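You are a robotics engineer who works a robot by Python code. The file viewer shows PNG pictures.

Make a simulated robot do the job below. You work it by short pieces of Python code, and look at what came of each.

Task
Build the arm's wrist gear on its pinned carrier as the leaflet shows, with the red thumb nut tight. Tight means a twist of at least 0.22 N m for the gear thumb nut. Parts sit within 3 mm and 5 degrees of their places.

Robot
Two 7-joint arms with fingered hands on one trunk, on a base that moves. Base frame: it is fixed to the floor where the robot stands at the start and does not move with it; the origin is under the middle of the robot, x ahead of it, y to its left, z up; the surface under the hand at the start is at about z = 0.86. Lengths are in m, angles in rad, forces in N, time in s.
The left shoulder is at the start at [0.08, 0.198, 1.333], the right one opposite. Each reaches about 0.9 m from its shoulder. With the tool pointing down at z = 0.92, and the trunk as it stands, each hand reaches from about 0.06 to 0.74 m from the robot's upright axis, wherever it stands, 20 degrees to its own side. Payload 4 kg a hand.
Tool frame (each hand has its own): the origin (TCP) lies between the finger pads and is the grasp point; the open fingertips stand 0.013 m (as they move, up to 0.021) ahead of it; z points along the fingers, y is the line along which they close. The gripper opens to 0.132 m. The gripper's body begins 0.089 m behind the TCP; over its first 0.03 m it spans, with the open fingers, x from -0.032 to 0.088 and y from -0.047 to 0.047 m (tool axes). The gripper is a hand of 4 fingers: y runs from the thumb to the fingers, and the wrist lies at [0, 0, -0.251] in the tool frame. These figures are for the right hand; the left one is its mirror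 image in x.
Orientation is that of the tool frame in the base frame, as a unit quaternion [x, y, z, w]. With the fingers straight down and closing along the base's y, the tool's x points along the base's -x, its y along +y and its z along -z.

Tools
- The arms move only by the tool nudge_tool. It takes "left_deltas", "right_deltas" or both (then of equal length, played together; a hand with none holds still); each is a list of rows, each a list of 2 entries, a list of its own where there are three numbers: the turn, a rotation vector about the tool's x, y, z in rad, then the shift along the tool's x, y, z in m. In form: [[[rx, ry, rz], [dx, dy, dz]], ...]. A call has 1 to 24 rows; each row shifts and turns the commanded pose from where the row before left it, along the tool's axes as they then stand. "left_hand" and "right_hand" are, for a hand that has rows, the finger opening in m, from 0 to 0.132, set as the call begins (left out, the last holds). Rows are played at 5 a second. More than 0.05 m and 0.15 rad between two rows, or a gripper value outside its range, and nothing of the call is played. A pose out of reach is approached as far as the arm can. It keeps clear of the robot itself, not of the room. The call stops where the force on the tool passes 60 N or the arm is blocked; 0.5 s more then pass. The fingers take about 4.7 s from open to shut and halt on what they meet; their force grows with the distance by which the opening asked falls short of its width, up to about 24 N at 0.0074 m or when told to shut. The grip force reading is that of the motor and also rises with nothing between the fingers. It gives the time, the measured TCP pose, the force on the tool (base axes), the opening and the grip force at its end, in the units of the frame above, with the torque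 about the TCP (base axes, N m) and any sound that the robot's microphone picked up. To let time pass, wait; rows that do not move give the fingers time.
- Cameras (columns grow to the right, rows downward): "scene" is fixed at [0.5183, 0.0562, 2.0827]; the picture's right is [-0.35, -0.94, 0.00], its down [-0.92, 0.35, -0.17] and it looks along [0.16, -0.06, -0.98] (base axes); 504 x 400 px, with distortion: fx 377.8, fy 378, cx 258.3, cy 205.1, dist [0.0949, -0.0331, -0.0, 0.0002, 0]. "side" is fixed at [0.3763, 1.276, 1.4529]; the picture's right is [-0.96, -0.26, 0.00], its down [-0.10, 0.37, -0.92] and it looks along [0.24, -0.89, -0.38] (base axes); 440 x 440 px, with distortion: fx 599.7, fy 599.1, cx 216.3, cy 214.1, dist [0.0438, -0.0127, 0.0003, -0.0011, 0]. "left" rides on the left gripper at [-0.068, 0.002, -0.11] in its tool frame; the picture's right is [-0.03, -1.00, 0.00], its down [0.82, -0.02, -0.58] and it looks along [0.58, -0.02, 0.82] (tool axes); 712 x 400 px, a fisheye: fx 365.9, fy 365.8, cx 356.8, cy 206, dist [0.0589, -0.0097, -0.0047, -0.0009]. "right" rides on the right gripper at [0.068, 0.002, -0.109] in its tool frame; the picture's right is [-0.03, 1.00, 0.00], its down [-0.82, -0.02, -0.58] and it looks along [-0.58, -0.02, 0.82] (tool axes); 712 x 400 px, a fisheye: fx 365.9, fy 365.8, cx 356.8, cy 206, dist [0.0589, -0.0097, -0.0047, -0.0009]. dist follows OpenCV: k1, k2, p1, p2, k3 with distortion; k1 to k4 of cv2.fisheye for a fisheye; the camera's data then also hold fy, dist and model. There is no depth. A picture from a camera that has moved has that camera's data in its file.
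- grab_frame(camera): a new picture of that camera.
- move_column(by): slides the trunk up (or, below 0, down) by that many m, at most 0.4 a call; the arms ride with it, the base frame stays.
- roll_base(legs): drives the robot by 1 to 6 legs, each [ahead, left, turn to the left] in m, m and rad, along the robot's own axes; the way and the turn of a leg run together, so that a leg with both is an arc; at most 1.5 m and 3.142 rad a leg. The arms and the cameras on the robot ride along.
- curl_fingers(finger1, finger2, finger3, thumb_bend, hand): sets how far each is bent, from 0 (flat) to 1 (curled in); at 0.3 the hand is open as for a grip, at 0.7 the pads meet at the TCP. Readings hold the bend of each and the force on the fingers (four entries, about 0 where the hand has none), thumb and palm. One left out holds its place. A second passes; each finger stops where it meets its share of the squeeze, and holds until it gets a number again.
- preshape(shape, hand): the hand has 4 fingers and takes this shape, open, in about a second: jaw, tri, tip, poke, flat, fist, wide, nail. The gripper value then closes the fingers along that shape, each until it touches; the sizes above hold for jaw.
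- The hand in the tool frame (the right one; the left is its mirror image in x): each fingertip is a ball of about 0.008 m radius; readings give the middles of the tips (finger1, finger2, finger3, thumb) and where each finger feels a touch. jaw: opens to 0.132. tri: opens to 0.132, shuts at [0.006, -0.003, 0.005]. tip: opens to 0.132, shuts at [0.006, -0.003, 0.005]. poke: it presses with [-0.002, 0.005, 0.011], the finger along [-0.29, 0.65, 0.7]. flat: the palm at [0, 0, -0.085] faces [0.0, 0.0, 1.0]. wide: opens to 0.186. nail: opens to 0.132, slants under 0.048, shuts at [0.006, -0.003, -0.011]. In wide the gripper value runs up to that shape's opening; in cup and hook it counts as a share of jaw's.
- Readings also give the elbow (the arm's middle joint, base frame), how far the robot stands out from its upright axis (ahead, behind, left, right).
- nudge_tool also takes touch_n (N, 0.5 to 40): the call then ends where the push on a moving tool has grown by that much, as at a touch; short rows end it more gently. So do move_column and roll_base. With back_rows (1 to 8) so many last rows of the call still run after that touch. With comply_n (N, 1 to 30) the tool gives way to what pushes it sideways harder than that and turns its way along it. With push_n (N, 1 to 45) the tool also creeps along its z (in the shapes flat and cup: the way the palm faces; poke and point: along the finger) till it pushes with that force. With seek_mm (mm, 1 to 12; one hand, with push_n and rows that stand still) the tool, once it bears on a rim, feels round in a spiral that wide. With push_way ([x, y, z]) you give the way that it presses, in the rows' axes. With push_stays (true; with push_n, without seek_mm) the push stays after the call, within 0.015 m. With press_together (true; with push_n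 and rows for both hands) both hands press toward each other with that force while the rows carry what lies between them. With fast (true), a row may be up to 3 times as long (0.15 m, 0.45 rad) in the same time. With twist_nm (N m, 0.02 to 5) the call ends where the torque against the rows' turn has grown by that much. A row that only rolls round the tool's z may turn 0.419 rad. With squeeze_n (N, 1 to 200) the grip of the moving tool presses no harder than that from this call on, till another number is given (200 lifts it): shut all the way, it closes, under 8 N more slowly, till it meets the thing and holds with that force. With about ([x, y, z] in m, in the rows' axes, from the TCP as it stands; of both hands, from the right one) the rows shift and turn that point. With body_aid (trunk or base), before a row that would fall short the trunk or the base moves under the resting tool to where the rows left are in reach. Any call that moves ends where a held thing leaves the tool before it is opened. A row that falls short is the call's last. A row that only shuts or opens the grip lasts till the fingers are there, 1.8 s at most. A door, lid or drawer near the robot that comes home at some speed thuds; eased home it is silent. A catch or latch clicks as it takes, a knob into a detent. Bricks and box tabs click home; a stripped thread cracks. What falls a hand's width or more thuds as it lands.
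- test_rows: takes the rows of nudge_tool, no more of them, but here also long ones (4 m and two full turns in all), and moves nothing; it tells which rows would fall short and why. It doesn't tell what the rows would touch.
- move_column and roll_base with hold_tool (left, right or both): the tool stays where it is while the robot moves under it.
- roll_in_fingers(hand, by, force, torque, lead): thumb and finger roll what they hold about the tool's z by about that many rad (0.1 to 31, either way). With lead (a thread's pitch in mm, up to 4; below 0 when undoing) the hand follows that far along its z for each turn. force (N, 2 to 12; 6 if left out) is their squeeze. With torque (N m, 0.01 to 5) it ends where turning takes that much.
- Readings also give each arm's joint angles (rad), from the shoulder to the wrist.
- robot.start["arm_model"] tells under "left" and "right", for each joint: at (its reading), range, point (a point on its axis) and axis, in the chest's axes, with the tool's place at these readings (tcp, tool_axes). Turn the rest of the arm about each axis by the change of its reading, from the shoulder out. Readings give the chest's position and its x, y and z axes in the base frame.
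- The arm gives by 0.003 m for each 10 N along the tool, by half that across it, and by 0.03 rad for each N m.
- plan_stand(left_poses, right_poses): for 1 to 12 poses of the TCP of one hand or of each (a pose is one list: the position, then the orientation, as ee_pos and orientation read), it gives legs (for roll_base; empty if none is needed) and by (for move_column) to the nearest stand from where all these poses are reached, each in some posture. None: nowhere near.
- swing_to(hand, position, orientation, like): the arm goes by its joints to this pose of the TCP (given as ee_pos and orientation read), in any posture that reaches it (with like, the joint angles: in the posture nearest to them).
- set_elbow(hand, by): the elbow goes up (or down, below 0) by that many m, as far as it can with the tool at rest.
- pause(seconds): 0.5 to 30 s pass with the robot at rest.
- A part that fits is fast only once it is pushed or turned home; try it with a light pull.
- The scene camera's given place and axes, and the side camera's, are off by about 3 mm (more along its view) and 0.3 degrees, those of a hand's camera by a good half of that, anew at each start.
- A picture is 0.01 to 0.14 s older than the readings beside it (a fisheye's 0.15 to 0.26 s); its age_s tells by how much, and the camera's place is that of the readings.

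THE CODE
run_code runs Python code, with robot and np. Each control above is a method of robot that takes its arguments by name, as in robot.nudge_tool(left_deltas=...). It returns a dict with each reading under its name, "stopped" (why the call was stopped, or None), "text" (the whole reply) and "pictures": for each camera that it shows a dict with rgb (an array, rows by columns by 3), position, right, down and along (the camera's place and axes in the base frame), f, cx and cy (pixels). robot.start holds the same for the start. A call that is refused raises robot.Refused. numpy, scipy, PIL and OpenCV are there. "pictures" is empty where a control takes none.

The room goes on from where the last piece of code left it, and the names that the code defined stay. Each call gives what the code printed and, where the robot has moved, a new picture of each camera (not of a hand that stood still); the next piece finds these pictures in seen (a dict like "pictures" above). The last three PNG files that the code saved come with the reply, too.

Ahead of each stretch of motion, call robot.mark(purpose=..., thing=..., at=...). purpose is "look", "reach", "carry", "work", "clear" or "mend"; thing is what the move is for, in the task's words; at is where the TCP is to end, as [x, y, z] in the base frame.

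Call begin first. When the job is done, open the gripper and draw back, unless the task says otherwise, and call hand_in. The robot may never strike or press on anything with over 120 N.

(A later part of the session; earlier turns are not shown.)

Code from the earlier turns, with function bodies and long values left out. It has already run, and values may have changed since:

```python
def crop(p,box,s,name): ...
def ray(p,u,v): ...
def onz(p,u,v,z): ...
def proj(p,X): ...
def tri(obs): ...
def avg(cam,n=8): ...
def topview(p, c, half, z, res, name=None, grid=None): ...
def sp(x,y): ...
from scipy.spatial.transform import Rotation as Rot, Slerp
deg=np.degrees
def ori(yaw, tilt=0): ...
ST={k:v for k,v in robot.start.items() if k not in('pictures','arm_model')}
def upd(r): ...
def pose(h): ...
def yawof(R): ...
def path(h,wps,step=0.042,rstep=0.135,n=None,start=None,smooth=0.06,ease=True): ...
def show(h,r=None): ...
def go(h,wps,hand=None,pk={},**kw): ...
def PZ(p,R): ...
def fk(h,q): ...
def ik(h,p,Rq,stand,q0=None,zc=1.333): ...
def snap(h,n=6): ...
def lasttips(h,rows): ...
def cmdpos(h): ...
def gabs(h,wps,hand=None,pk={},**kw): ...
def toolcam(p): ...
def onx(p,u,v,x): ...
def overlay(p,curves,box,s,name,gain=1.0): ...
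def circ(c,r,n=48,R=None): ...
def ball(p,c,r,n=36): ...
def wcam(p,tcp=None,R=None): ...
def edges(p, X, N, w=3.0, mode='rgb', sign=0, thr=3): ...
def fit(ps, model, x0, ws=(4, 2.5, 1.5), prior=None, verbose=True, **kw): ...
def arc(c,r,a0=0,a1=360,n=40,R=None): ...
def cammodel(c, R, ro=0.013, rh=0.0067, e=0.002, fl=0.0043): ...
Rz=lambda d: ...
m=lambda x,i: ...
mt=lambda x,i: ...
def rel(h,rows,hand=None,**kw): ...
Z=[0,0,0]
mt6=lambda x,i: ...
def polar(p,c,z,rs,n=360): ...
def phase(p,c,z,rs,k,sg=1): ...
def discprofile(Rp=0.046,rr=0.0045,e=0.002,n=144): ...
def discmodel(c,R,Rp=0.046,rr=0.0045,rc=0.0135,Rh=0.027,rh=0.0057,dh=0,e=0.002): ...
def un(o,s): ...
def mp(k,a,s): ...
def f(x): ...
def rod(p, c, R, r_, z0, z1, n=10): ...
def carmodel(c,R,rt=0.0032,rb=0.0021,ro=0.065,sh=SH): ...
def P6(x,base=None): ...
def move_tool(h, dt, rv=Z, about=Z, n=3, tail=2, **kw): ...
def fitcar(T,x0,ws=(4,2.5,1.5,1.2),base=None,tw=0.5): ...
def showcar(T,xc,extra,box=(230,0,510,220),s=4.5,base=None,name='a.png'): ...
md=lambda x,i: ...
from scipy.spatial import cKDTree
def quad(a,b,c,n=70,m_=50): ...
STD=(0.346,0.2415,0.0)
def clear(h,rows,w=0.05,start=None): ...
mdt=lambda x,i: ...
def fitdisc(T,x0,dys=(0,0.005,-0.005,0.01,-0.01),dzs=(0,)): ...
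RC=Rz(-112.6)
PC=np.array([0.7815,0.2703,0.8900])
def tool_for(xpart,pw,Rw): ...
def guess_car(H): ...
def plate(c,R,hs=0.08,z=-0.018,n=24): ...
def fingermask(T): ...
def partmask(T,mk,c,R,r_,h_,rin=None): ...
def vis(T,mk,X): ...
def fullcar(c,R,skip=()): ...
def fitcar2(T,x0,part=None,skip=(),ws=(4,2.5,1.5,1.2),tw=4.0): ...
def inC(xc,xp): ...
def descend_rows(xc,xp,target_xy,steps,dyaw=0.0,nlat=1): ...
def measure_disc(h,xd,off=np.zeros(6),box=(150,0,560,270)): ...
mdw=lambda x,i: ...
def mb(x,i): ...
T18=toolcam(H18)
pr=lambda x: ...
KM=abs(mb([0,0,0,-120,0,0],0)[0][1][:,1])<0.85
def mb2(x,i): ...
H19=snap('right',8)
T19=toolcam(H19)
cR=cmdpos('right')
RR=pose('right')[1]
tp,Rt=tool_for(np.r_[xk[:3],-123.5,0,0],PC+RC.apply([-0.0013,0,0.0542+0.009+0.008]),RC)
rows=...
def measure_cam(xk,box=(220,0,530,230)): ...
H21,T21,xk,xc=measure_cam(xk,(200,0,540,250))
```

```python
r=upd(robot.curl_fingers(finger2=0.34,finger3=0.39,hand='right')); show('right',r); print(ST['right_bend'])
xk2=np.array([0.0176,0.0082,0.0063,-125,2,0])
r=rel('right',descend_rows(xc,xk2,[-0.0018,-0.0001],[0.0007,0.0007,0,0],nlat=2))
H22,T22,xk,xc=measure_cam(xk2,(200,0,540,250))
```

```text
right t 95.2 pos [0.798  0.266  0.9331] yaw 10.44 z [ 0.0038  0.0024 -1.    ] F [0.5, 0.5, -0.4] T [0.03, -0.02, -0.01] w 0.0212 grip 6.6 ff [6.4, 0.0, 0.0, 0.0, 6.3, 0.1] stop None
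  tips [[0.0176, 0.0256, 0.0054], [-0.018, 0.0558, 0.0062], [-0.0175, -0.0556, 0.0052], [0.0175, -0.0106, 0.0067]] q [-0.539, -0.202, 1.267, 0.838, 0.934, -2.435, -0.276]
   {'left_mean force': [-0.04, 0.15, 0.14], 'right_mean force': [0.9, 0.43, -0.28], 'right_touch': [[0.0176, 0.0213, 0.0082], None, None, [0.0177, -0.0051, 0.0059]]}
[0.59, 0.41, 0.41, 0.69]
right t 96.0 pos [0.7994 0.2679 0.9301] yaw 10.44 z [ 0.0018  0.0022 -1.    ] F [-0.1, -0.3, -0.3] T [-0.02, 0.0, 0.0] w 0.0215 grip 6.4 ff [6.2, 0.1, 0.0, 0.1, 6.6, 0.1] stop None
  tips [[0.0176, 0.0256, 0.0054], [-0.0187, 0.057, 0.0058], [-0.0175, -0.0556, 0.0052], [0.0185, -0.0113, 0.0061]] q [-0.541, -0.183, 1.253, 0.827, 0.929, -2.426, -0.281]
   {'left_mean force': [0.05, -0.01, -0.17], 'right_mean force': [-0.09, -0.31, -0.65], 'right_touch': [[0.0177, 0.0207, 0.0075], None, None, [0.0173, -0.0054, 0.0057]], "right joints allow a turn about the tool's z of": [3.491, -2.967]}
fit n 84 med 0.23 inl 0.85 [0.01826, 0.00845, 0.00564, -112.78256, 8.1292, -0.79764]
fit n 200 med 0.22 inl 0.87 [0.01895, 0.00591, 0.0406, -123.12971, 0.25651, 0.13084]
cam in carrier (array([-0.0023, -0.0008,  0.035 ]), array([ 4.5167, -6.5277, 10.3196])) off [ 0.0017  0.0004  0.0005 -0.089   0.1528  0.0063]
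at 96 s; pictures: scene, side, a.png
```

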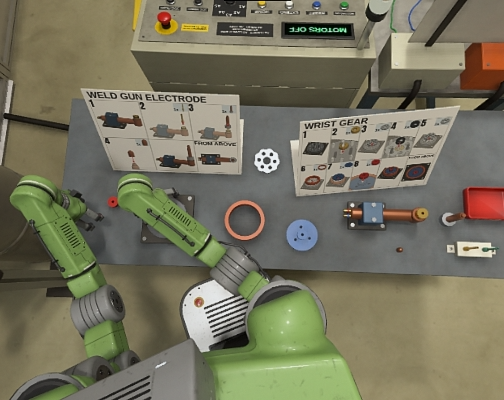

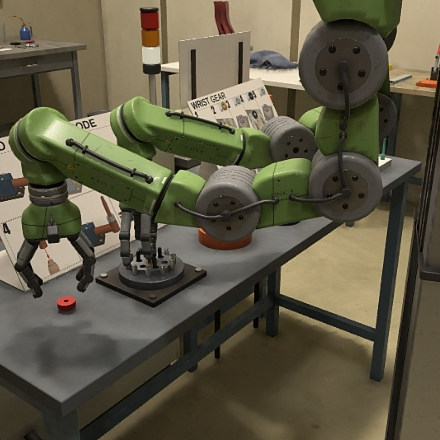

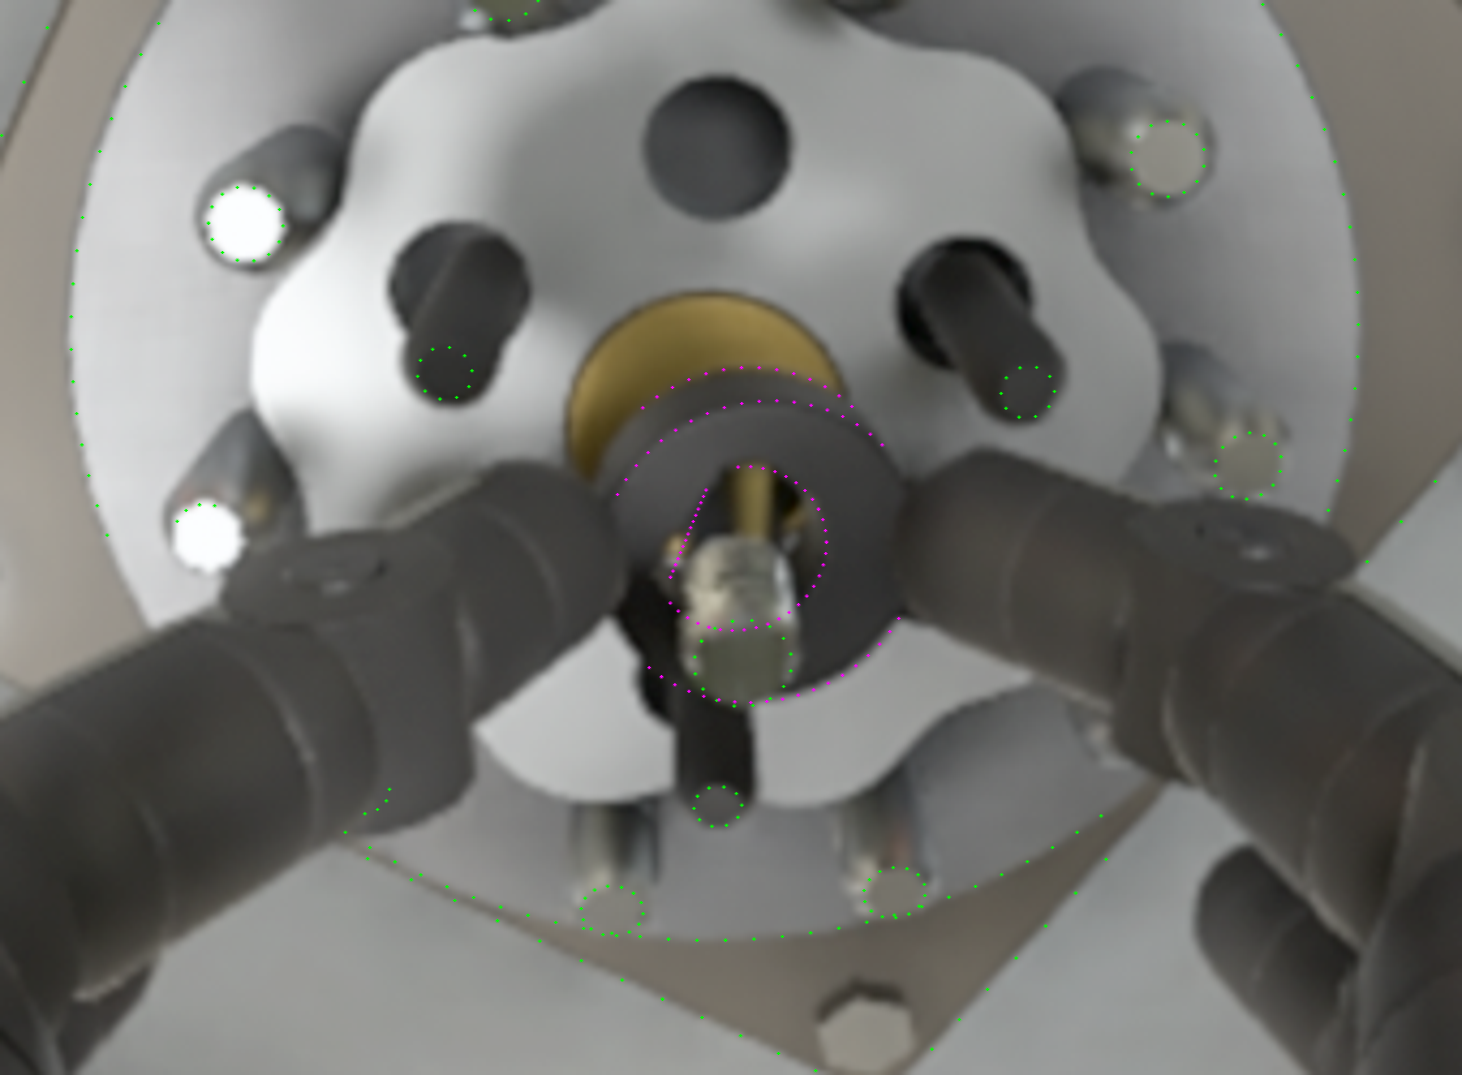

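```python
xk2=np.array([0.0179,0.0082,0.0061,-125,2,0]); print(inC(xc,xk2))
r=rel('right',descend_rows(xc,xk2,[-0.002,-0.0001],[0.001]*6+[0.0018]*4+[0.001]*5,nlat=1),touch_n=3)
H23,T23,xk,xc=measure_cam(xk2,(200,0,540,270)); print(inC(xc,xk2))
```

```text
(array([-0.0023, -0.0004,  0.0345]), array([ 1.085 , -1.3711, -1.8724]))
right t 98.0 pos [0.7994 0.2666 0.926 ] yaw 10.33 z [ 0.0018  0.0022 -1.    ] F [0.2, 2.1, -1.3] T [0.03, -0.05, -0.06] w 0.0217 grip 6.2 ff [7.2, 0.0, 0.0, 0.0, 5.4, 0.0] stop stopped in row 7 (right hand): the force on the tool changed by as much as was asked; the commanded pose now lies on the row's line, as far along as the tool got
  tips [[0.0176, 0.0256, 0.0054], [-0.0187, 0.057, 0.0058], [-0.0175, -0.0556, 0.0052], [0.0181, -0.0093, 0.006]] q [-0.539, -0.185, 1.237, 0.836, 0.915, -2.407, -0.297]
   {'right_touch': [[0.0181, 0.0214, 0.0071], None, None, [0.0176, -0.004, 0.006]], "right joints allow a turn about the tool's z of": [3.491, -2.967], 'stopped in row 7 (right hand)': "the force on the tool changed by as much as was asked; the commanded pose now lies on the row's line, as far along as the tool got"}
fit n 74 med 0.23 inl 0.76 [0.01764, 0.00837, 0.00724, -123.60903, 1.19834, 0.8721]
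fit n 190 med 0.20 inl 0.91 [0.01891, 0.00647, 0.03476, -123.04636, 0.30165, 0.17995]
cam in carrier (array([-0.0021,  0.    ,  0.0275]), array([-0.0857, -1.1295, -0.5622])) off [ 0.0019 -0.0003 -0.0012 -0.1197  0.1978  0.0555]
(array([-0.0018, -0.0001,  0.0287]), array([ 1.0995, -1.307 , -1.9566]))
at 98 s; pictures: scene, right, side, a.png
```

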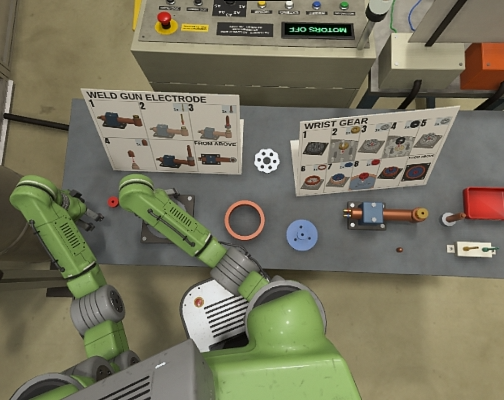

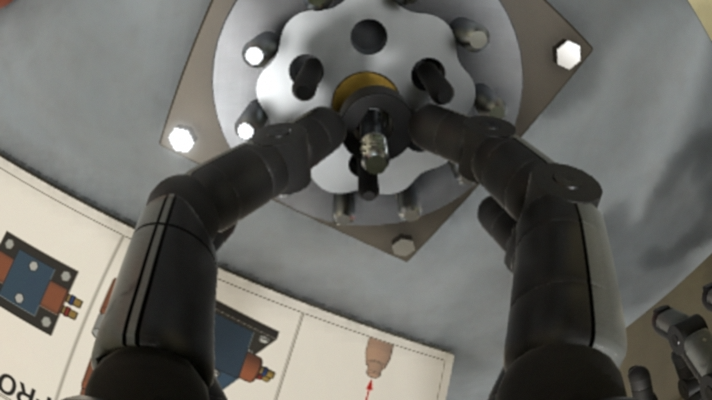

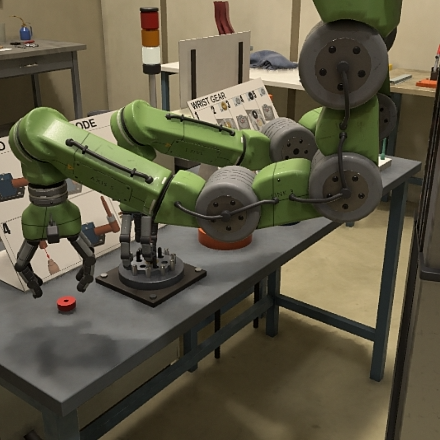

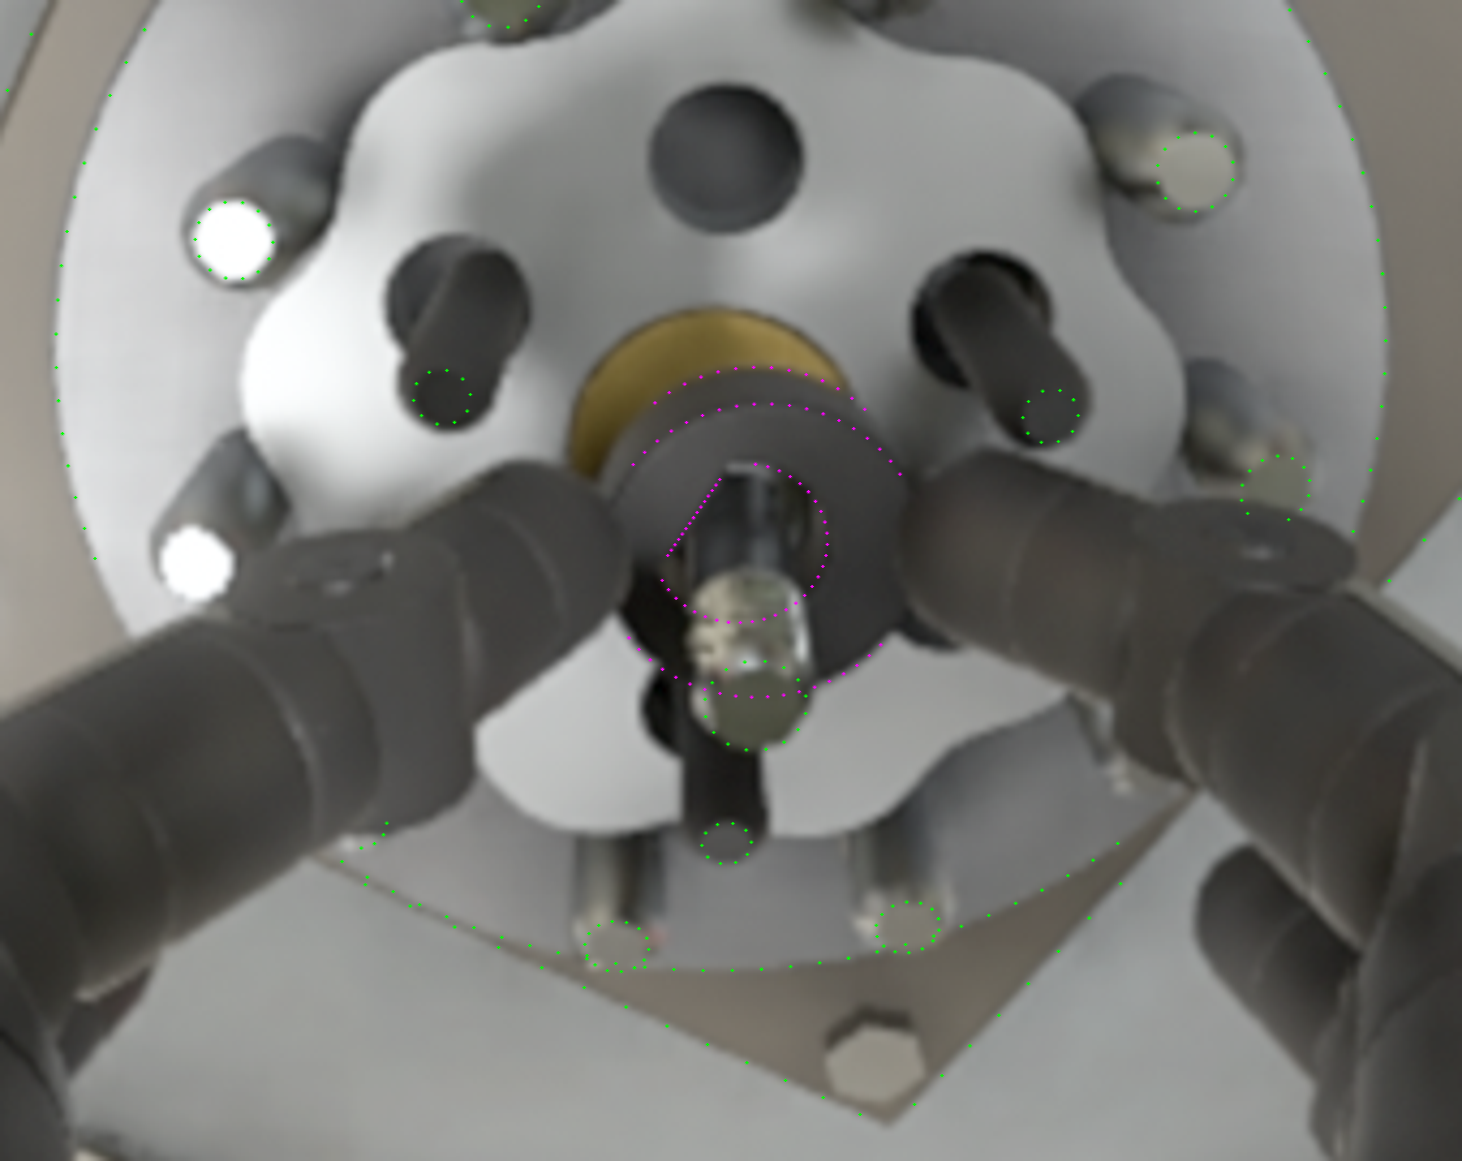

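```python
r=rel('right',[[Z,[0,0.0006,0.0005]]]+[[Z,[0,0,0.0015]]]*4+[[Z,[0,0,0.001]]]*6,touch_n=4.5)
H24,T24,xk,xc=measure_cam(xk,(200,0,540,270)); print(inC(xc,xk2))
```

```text
right t 100.5 pos [0.7994 0.2662 0.9163] yaw 10.55 z [ 0.0016  0.0042 -1.    ] F [0.2, 0.9, 3.7] T [0.08, 0.08, -0.04] w 0.0217 grip 7.0 ff [8.3, 0.0, 0.1, 0.0, 6.4, 0.0] stop None
  tips [[0.0176, 0.0256, 0.0054], [-0.0187, 0.057, 0.0058], [-0.0175, -0.0556, 0.0052], [0.0181, -0.0093, 0.006]] q [-0.538, -0.182, 1.208, 0.846, 0.894, -2.374, -0.321]
   {'right_touch': [[0.0179, 0.0216, 0.0054], None, None, [0.0174, -0.0045, 0.0056]], "right joints allow a turn about the tool's z of": [3.491, -2.967]}
fit n 73 med 0.18 inl 0.89 [0.01736, 0.00796, 0.00636, -122.55026, -0.38229, 0.76395]
fit n 196 med 0.20 inl 0.86 [0.01838, 0.00633, 0.02558, -123.11303, 0.28943, 0.15246]
cam in carrier (array([-0.0018, -0.    ,  0.0192]), array([-0.878 ,  0.2329,  0.5652])) off [ 0.0015 -0.0009 -0.0007  0.0418  0.0718  0.0173]
(array([-0.0017, -0.0006,  0.0195]), array([ 1.0843, -1.3319, -1.8895]))
at 100 s; pictures: scene, right, side, a.png
```

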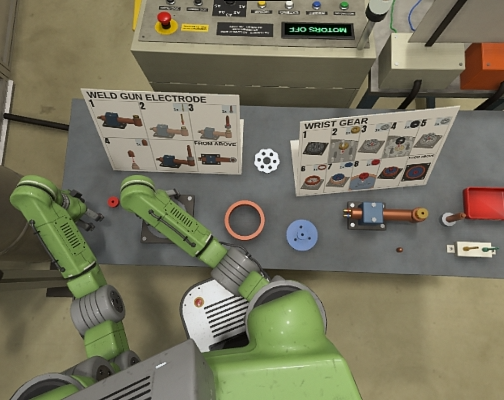

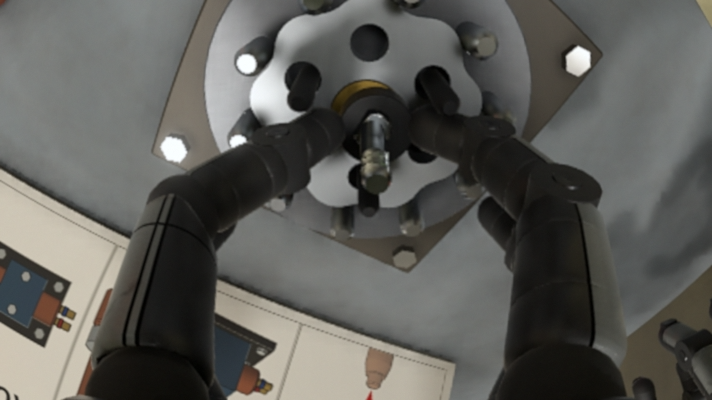

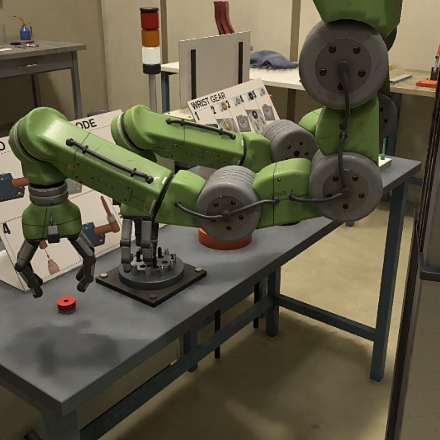

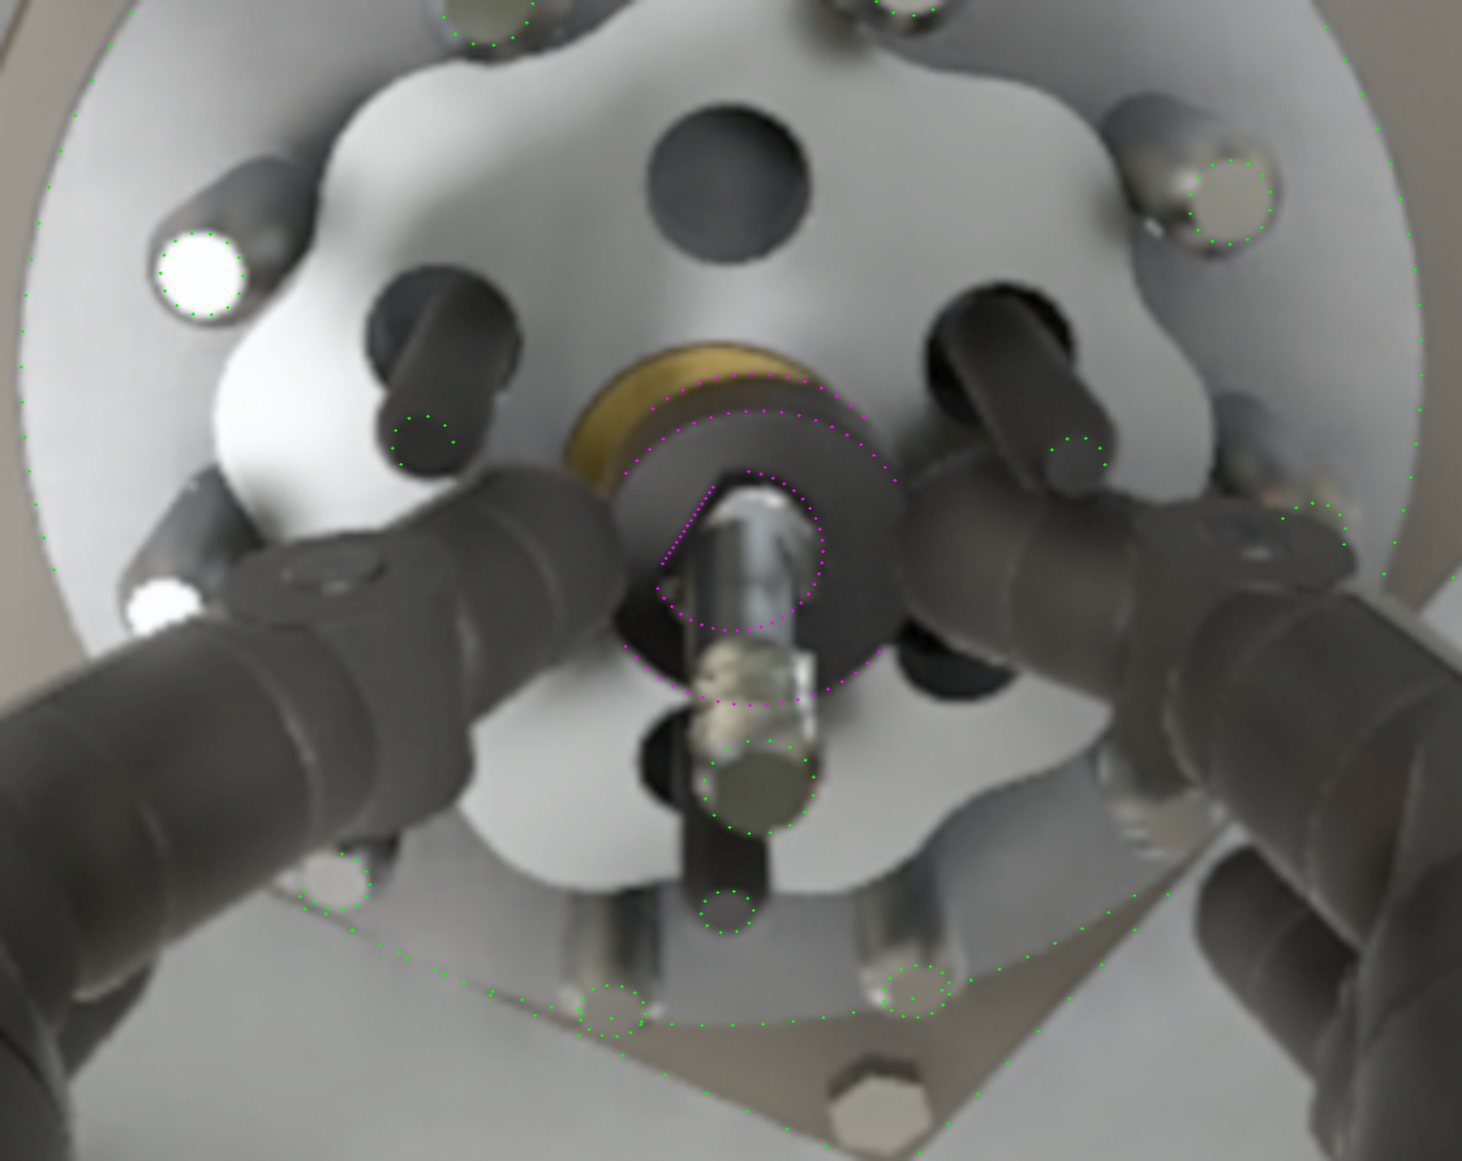

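```python
robot.mark(purpose='clear',thing='black cam',at=[0.7994,0.266,0.972])
r=upd(robot.curl_fingers(finger1=0.535,thumb_bend=0.615,hand='right')); show('right',r)
if max(ST['right_finger forces'])<4:
    r=rel('right',[[Z,[0,0,-k]] for k in (0.006,0.014,0.02,0.017)]+[[Z,Z]]*2)
    H25=snap('right',6); T25=toolcam(H25); g=guess_car(H25); xc=fitcar2(T25,g,ws=(6,4,2.5,1.5,1.2)); c_,R_=P6(xc)
    xb=fit([T25],lambda x,i:[(*arc(c_+R_.apply([x[0],x[1],0.019]),0.0129,30,215,40,R=R_),{}),(*arc(c_+R_.apply([x[0],x[1],0.0097]),0.0129,240,365,30,R=R_),{})],[-0.002,0])
    overlay(T25,[circ(c_+R_.apply([xb[0],xb[1],0.019]),0.0129,40,R_)],(220,0,520,190),4.3,'a.png',1.3)
OBS=np.vstack([quad([0.848,-0.184,1.13],[0.7415,-0.589,1.128],[0.702,-0.1445,0.863],120,110),quad([0.838,0.001,0.863],[0.998,0.388,0.863],[0.978,-0.057,1.128],120,110)]); KT=cKDTree(OBS)
def clear(h,rows,w=0.05,start=None,quiet=False):
    p,Rq=start if start else pose(h); sx=1 if h=='right' else -1; t=w/2+0.008
    fy=[(t,0.005),(0.72*t+0.020,-0.018),(0.51*t+0.031,-0.032),(0.3*t+0.042,-0.046),(0.15*t+0.039,-0.068)]
    sph=[([sx*0.07,0,-0.115],0.028,'cam'),([0,0,-0.11],0.055,'body'),([0,0,-0.15],0.047,'body'),([0,0,-0.2],0.047,'wrist'),([0,0,-0.251],0.053,'wrist')]+[([a,b*y,z],0.011,'fing') for a in(-.018,.018) for b in(-1,1) for y,z in fy]
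    C=np.array([s_[0] for s_ in sph]); RR_=np.r_[[s_[1] for s_ in sph],[0.045]*9]; nm=[s_[2] for s_ in sph]+['fore']*9
    sh=np.array([STD[0]+0.08,STD[1]-sx*0.198,1.10]); out=[]; ds_=[]
    for rv,d in rows:
        p=p+Rq.apply(d); Rq=Rq*Rot.from_rotvec(rv); wr=p+Rq.apply([0,0,-0.251]); u=(sh-wr)/np.linalg.norm(sh-wr)
        ds=KT.query(np.vstack([p+Rq.apply(C),wr+np.outer(np.arange(1,10)*0.03,u)]))[0]-RR_; k=ds.argmin(); out.append('%d%s'%(ds[k]*1000,nm[k][:2])); ds_.append(ds[k])
    if not quiet: print(' '.join(out))
    return min(ds_)
DB=np.array([0.849,-0.0962])
for psi in (-7.6,-45.6):
    for z in (0.875,0.91,0.95,0.98):
        print(psi,z,end=' '); clear('right',[[Z,Z]],0.097,(np.r_[DB,z]-ori(psi).apply([0.018,-0.002,0]),ori(psi)))
```

```text
right t 101.4 pos [0.8003 0.2649 0.9148] yaw 10.55 z [ 0.0038  0.0024 -1.    ] F [1.2, -3.2, 2.2] T [0.03, 0.08, 0.0] w 0.0389 grip 3.5 ff [6.2, 0.1, 0.0, 0.0, 0.3, 0.0] stop None
  tips [[0.0183, 0.03, 0.0056], [-0.0188, 0.0669, 0.0055], [-0.0177, -0.0587, 0.0061], [0.0183, -0.0237, 0.0053]] q [-0.536, -0.183, 1.206, 0.848, 0.892, -2.375, -0.323]
   {'left_mean force': [-0.1, -0.11, -0.21], 'right_mean force': [0.72, -1.07, 2.38], 'right_touch': [[0.0173, 0.0299, 0.0142], None, None, None]}
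-7.6 0.875 15fi
-7.6 0.91 9fi
-7.6 0.95 5fi
-7.6 0.98 7fi
-45.6 0.875 24wr
-45.6 0.91 22fi
-45.6 0.95 17fi
-45.6 0.98 17fi
at 101 s; pictures: scene, right, side
```

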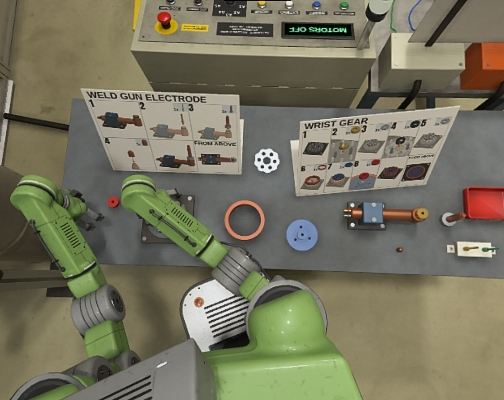

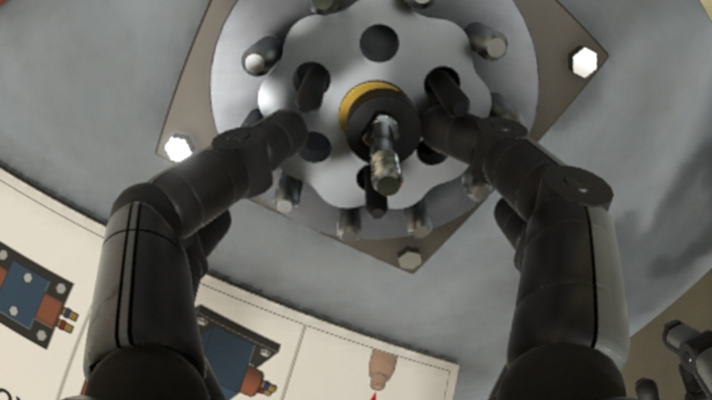

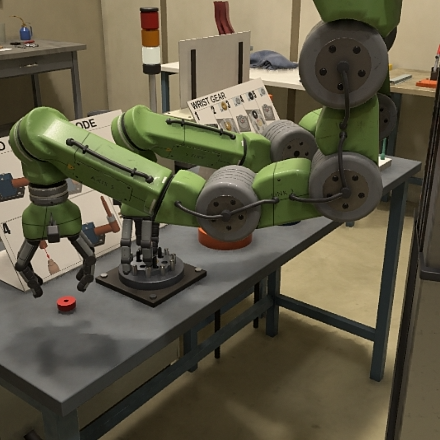

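```python
r=rel('right',[[Z,[0,0,-k]] for k in (0.003,0.006,0.014,0.02,0.017)]+[[Z,Z]]*2)
H25=snap('right',6); T25=toolcam(H25); g=guess_car(H25); xc=fitcar2(T25,g,ws=(6,4,2.5,1.5,1.2)); c_,R_=P6(xc)
xb=fit([T25],lambda x,i:[(*arc(c_+R_.apply([x[0],x[1],0.019]),0.0129,30,215,40,R=R_),{}),(*arc(c_+R_.apply([x[0],x[1],0.0097]),0.0129,240,365,30,R=R_),{})],[-0.002,0])
overlay(T25,[circ(c_+R_.apply([xb[0],xb[1],0.019]),0.0129,40,R_)],(220,0,520,190),4.3,'a.png',1.3)
from scipy.optimize import minimize
cR=cmdpos('right'); RR=pose('right')[1]
RgB=ori(-45.3,-2.0); tB=np.r_[DB,0.8695]-RgB.apply([0.018,-0.002,0.016])
def mkw(v): return [([v[0],v[1],0.965],ori(v[2]*1000)),([v[3],v[4],v[5]],ori(v[6]*1000,-1)),(tB+[v[7],v[8],0.018],RgB),(tB,RgB)]
v0=np.array([0.755,0.06,-0.028,0.775,-0.055,0.935,-0.042,-0.012,0.005]); rng=np.random.default_rng(0)
def score(v): return min(clear('right',path('right',mkw(v),start=(cR,RR),n=30,smooth=0.05),0.097,(cR,RR),True),0.02)-0.05*np.abs(v-v0).sum()
best=(score(v0),v0)
for it in range(150):
    v=best[1]+rng.normal(0,0.005,9)*(rng.random(9)<0.5); v[5]=max(v[5],0.925); sc=score(v)
    if sc>best[0]: best=(sc,v)
print(best); VB=best[1]
rows=path('right',mkw(VB),start=(cR,RR),step=0.03,smooth=0.05); print(len(rows)); clear('right',rows,0.097,(cR,RR))
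print(robot.test_rows(right_deltas=rows)['text'])
```

```text
right t 103.0 pos [0.8001 0.2673 0.9743] yaw 10.55 z [ 0.0038  0.0024 -1.    ] F [0.3, 0.6, 0.0] T [0.03, 0.03, 0.0] w 0.044 grip 0.0 ff [0.1, 0.1, 0.0, 0.1, 0.0, 0.0] stop None
  tips [[0.0185, 0.036, 0.0063], [-0.0184, 0.0694, 0.0061], [-0.0177, -0.0587, 0.0061], [0.0178, -0.023, 0.0049]] q [-0.541, -0.19, 1.414, 0.733, 1.021, -2.548, -0.188]
   {'left_mean force': [-0.33, 0.23, -0.19], 'right_mean force': [-0.1, -0.19, 0.37], "right joints allow a turn about the tool's z of": [3.316, -2.967]}
fit n 212 med 0.20 inl 0.87 [0.01924, 0.00579, 0.08369, -123.17132, 0.28397, 0.27139]
fit n 61 med 0.19 inl 0.97 [-0.00185, 0.00024]
(np.float64(0.017900251709139635), array([ 0.7499,  0.0576, -0.033 ,  0.7713, -0.0605,  0.9282, -0.0409,
       -0.0142, -0.0013]))
17
120fi 119fi 118fi 118fi 118fi 119fi 110fi 98fi 83fi 65fi 46fi 32fi 22fi 20fi 19fi 21wr 20wr
every row is in reach
right fingertips at the last pose, as now bent (base frame): [[0.876, -0.069, 0.879], [0.924, -0.072, 0.878], [0.834, -0.161, 0.878], [0.834, -0.11, 0.88]]
at 103 s; pictures: scene, right, side, a.png
```

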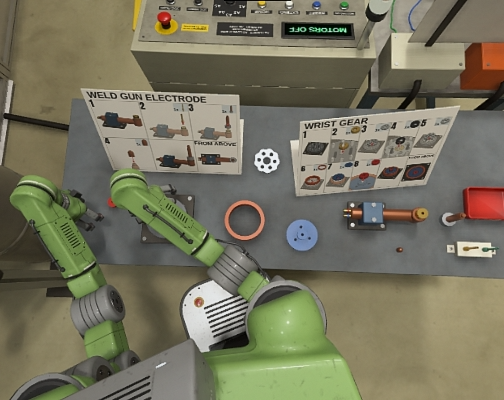

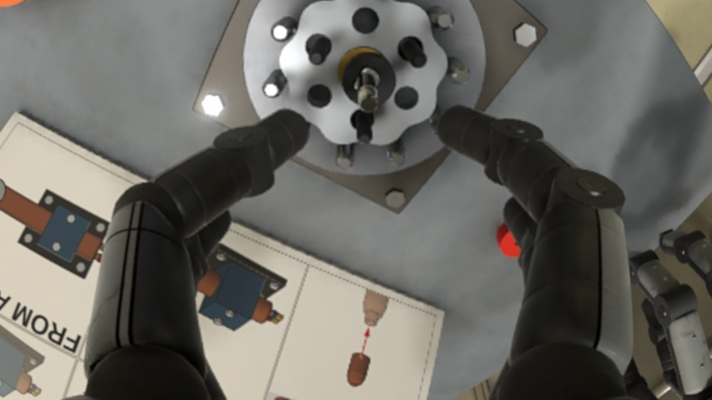

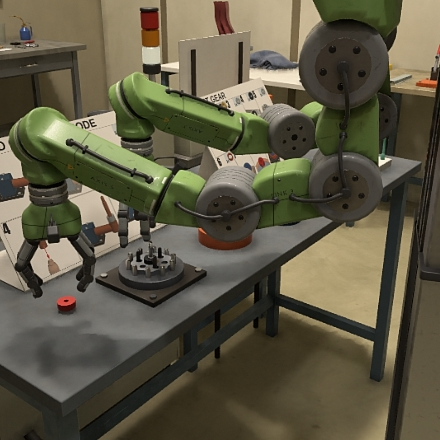

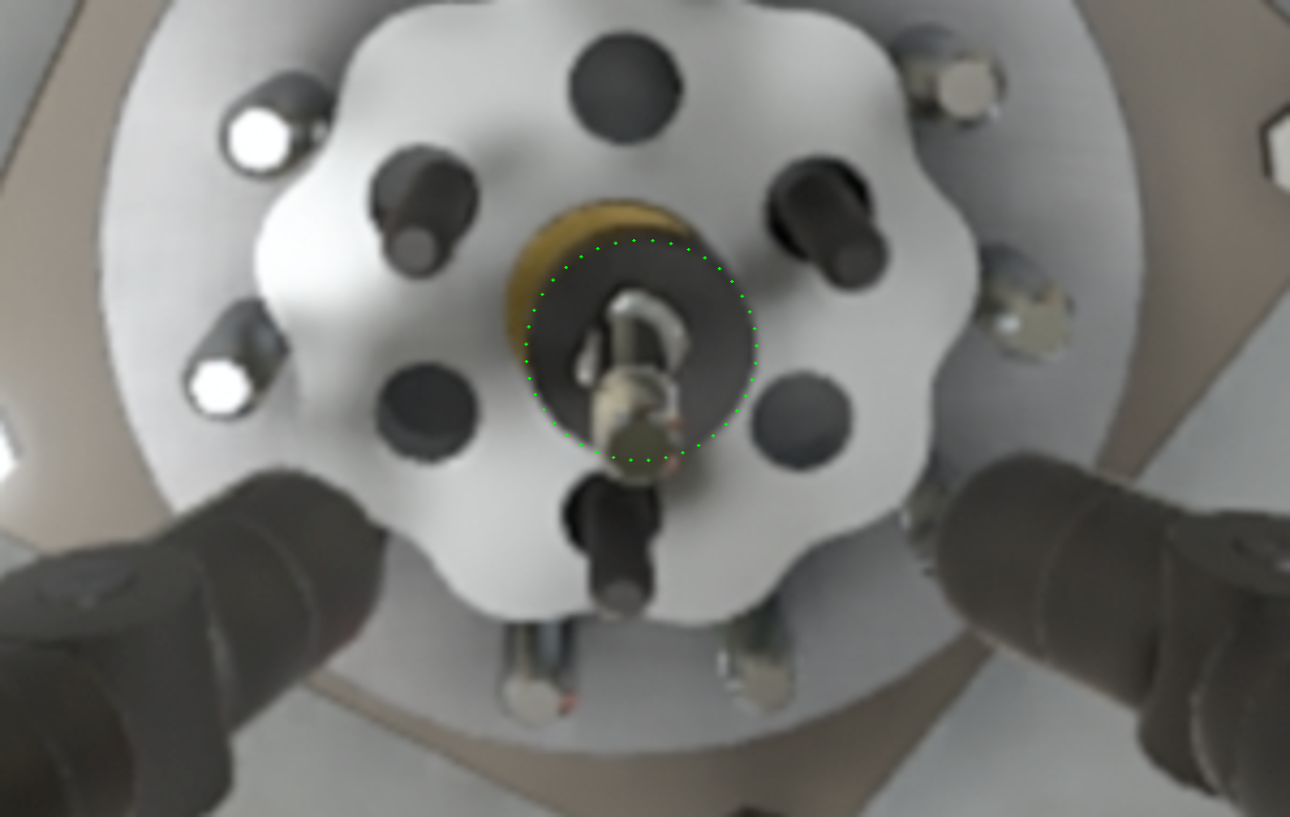

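```python
RgB=ori(-45.3,2.0); tB=np.r_[DB,0.8695]-RgB.apply([0.018,-0.002,0.021])
def mkw(v): return [([v[0],v[1],0.965],ori(v[2]*1000,1)),([v[3],v[4],v[5]],ori(v[6]*1000,2)),(tB+[v[7],v[8],0.013],RgB),(tB,RgB)]
v0=VB.copy(); best=(score(v0),v0)
for it in range(120):
    v=best[1]+rng.normal(0,0.004,9)*(rng.random(9)<0.5); v[5]=max(v[5],0.925); sc=score(v)
    if sc>best[0]: best=(sc,v)
VB=best[1]; print(best)
rows=path('right',mkw(VB),start=(cR,RR),step=0.03,smooth=0.05)
if clear('right',rows,0.097,(cR,RR))>0.014 and robot.test_rows(right_deltas=rows)['text'].startswith('every'):
    robot.mark(purpose='reach',thing='second lobed disc',at=[tB[0],tB[1],0.875])
    r=rel('right',rows+[[Z,Z]]*2,hand=0.094,squeeze_n=21)
    H26=snap('right',4); T26=toolcam(H26)
    g=H26['R'].inv().apply(np.r_[DB,0.8695]-H26['tcp'])
    xd=fitdisc(T26,[*g,108.7,0,2]); print(deg(Rot.align_vectors([H26['R'].inv().apply([0,0,1])],[[0,0,-1]])[0].as_rotvec()))
    overlay(T26,[np.vstack([c[0] for c in mdt(xd,0)])],(150,0,560,290),3.3,'a.png',1.2)
```

```text
(np.float64(0.01859170508379307), array([ 0.7478,  0.0576, -0.0276,  0.7743, -0.0552,  0.9302, -0.0409,
       -0.0238, -0.0013]))
120fi 118fi 118fi 117fi 117fi 117fi 116fi 106fi 90fi 70fi 50fi 32fi 24fi 19fi 20fi 22fi 25fi
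right t 107.6 pos [ 0.861  -0.1075  0.8922] yaw -45.28 z [ 0.0223 -0.0245 -0.9995] F [0.1, 0.2, 0.4] T [0.01, 0.02, 0.0] w 0.093 grip 0.0 ff [0.0, 0.0, 0.0, 0.0, 0.0, 0.0] stop None
  tips [[0.0181, 0.0555, 0.005], [-0.0184, 0.0534, 0.0044], [-0.0183, -0.055, 0.0057], [0.018, -0.0552, 0.0055]] q [0.325, -0.094, 1.117, 0.787, 0.775, -2.224, -0.316]
   {'left_mean force': [-0.28, 0.09, -0.2], 'right_mean force': [0.18, 0.14, -0.15], "right joints allow a turn about the tool's z of": [3.491, -2.967]}
disc 298 [0.01753, -0.00077, 0.02077, 108.6638, 0.10276, 1.71601]
[-0.0786  1.8949  0.    ]
at 108 s; pictures: scene, right, side, a.png
```

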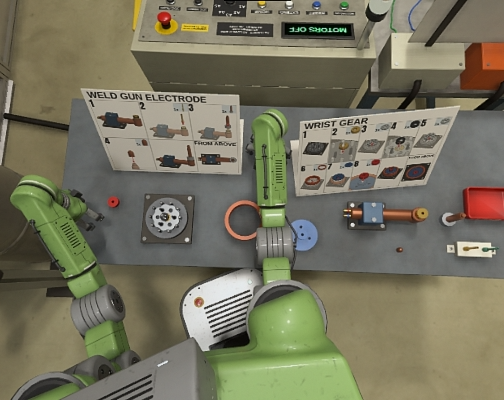

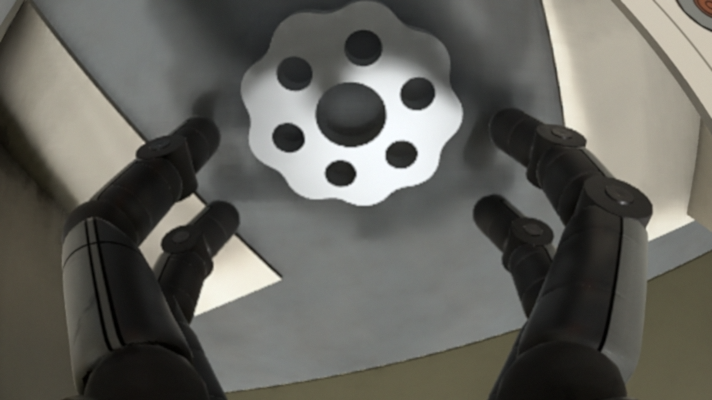

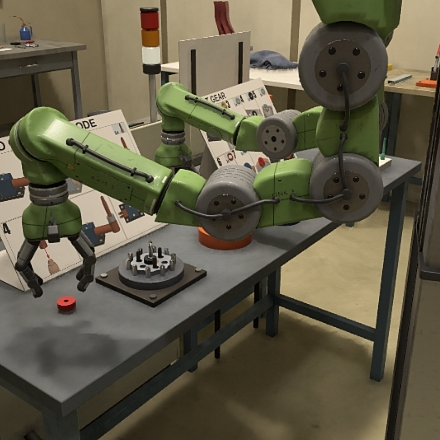

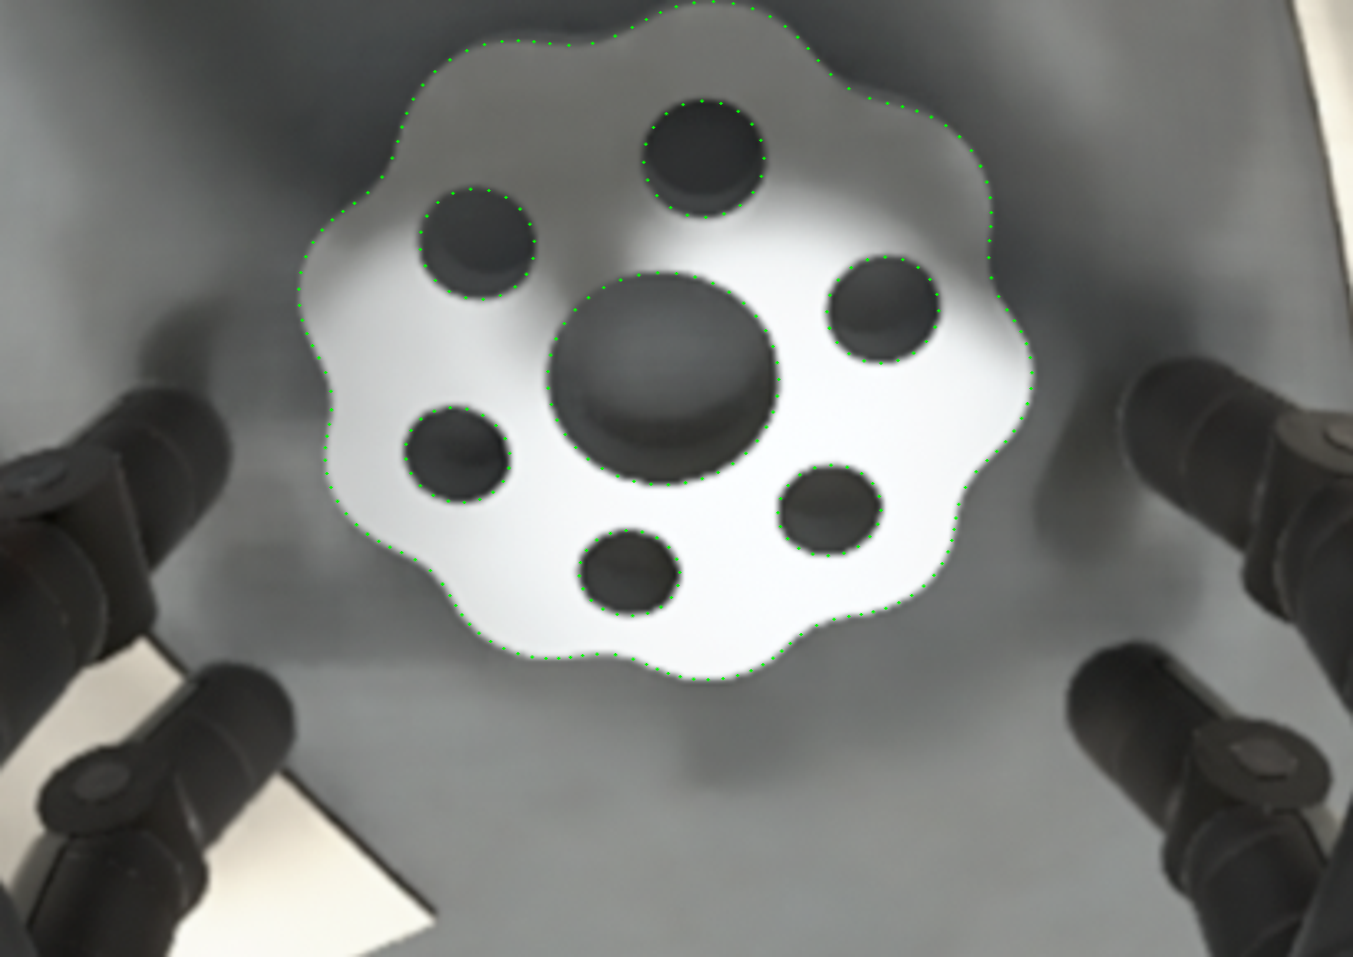

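```python
r=rel('right',[[Z,[-0.0002,0.0006,0.004]]]*2+[[Z,[0,0,0.004]],[Z,[0,0,0.002]]]+[[Z,[0,0,0.001]]]*7,touch_n=5)
H27=snap('right',4); T27=toolcam(H27); xd=fitdisc(T27,[0.0179,-0.002,0.0045,*xd[3:]])
overlay(T27,[np.vstack([c[0] for c in mdt(xd,0)])],(150,0,560,290),3.3,'a.png',1.2)
```

```text
right t 110.5 pos [ 0.8636 -0.1055  0.8747] yaw -45.18 z [ 0.0272 -0.0178 -0.9995] F [0.1, -0.2, 1.1] T [0.05, -0.04, -0.03] w 0.0944 grip 0.0 ff [1.6, 0.0, 0.0, 0.1, 0.1, 0.0] stop stopped in row 11 (right hand): the force on the tool changed by as much as was asked; the commanded pose now lies on the row's line, as far along as the tool got
  tips [[0.0179, 0.0552, 0.0066], [-0.0184, 0.0534, 0.0044], [-0.0183, -0.055, 0.0057], [0.018, -0.0552, 0.0055]] q [0.323, -0.073, 1.061, 0.782, 0.745, -2.159, -0.354]
   {'right_touch': [[0.0227, 0.0588, 0.0133], None, None, None], "right joints allow a turn about the tool's z of": [3.491, -2.793], 'stopped in row 11 (right hand)': "the force on the tool changed by as much as was asked; the commanded pose now lies on the row's line, as far along as the tool got"}
disc 299 [0.01727, -0.00514, 0.00375, 108.41006, 0.63841, 1.59982]
at 110 s; pictures: scene, right, side, a.png
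```

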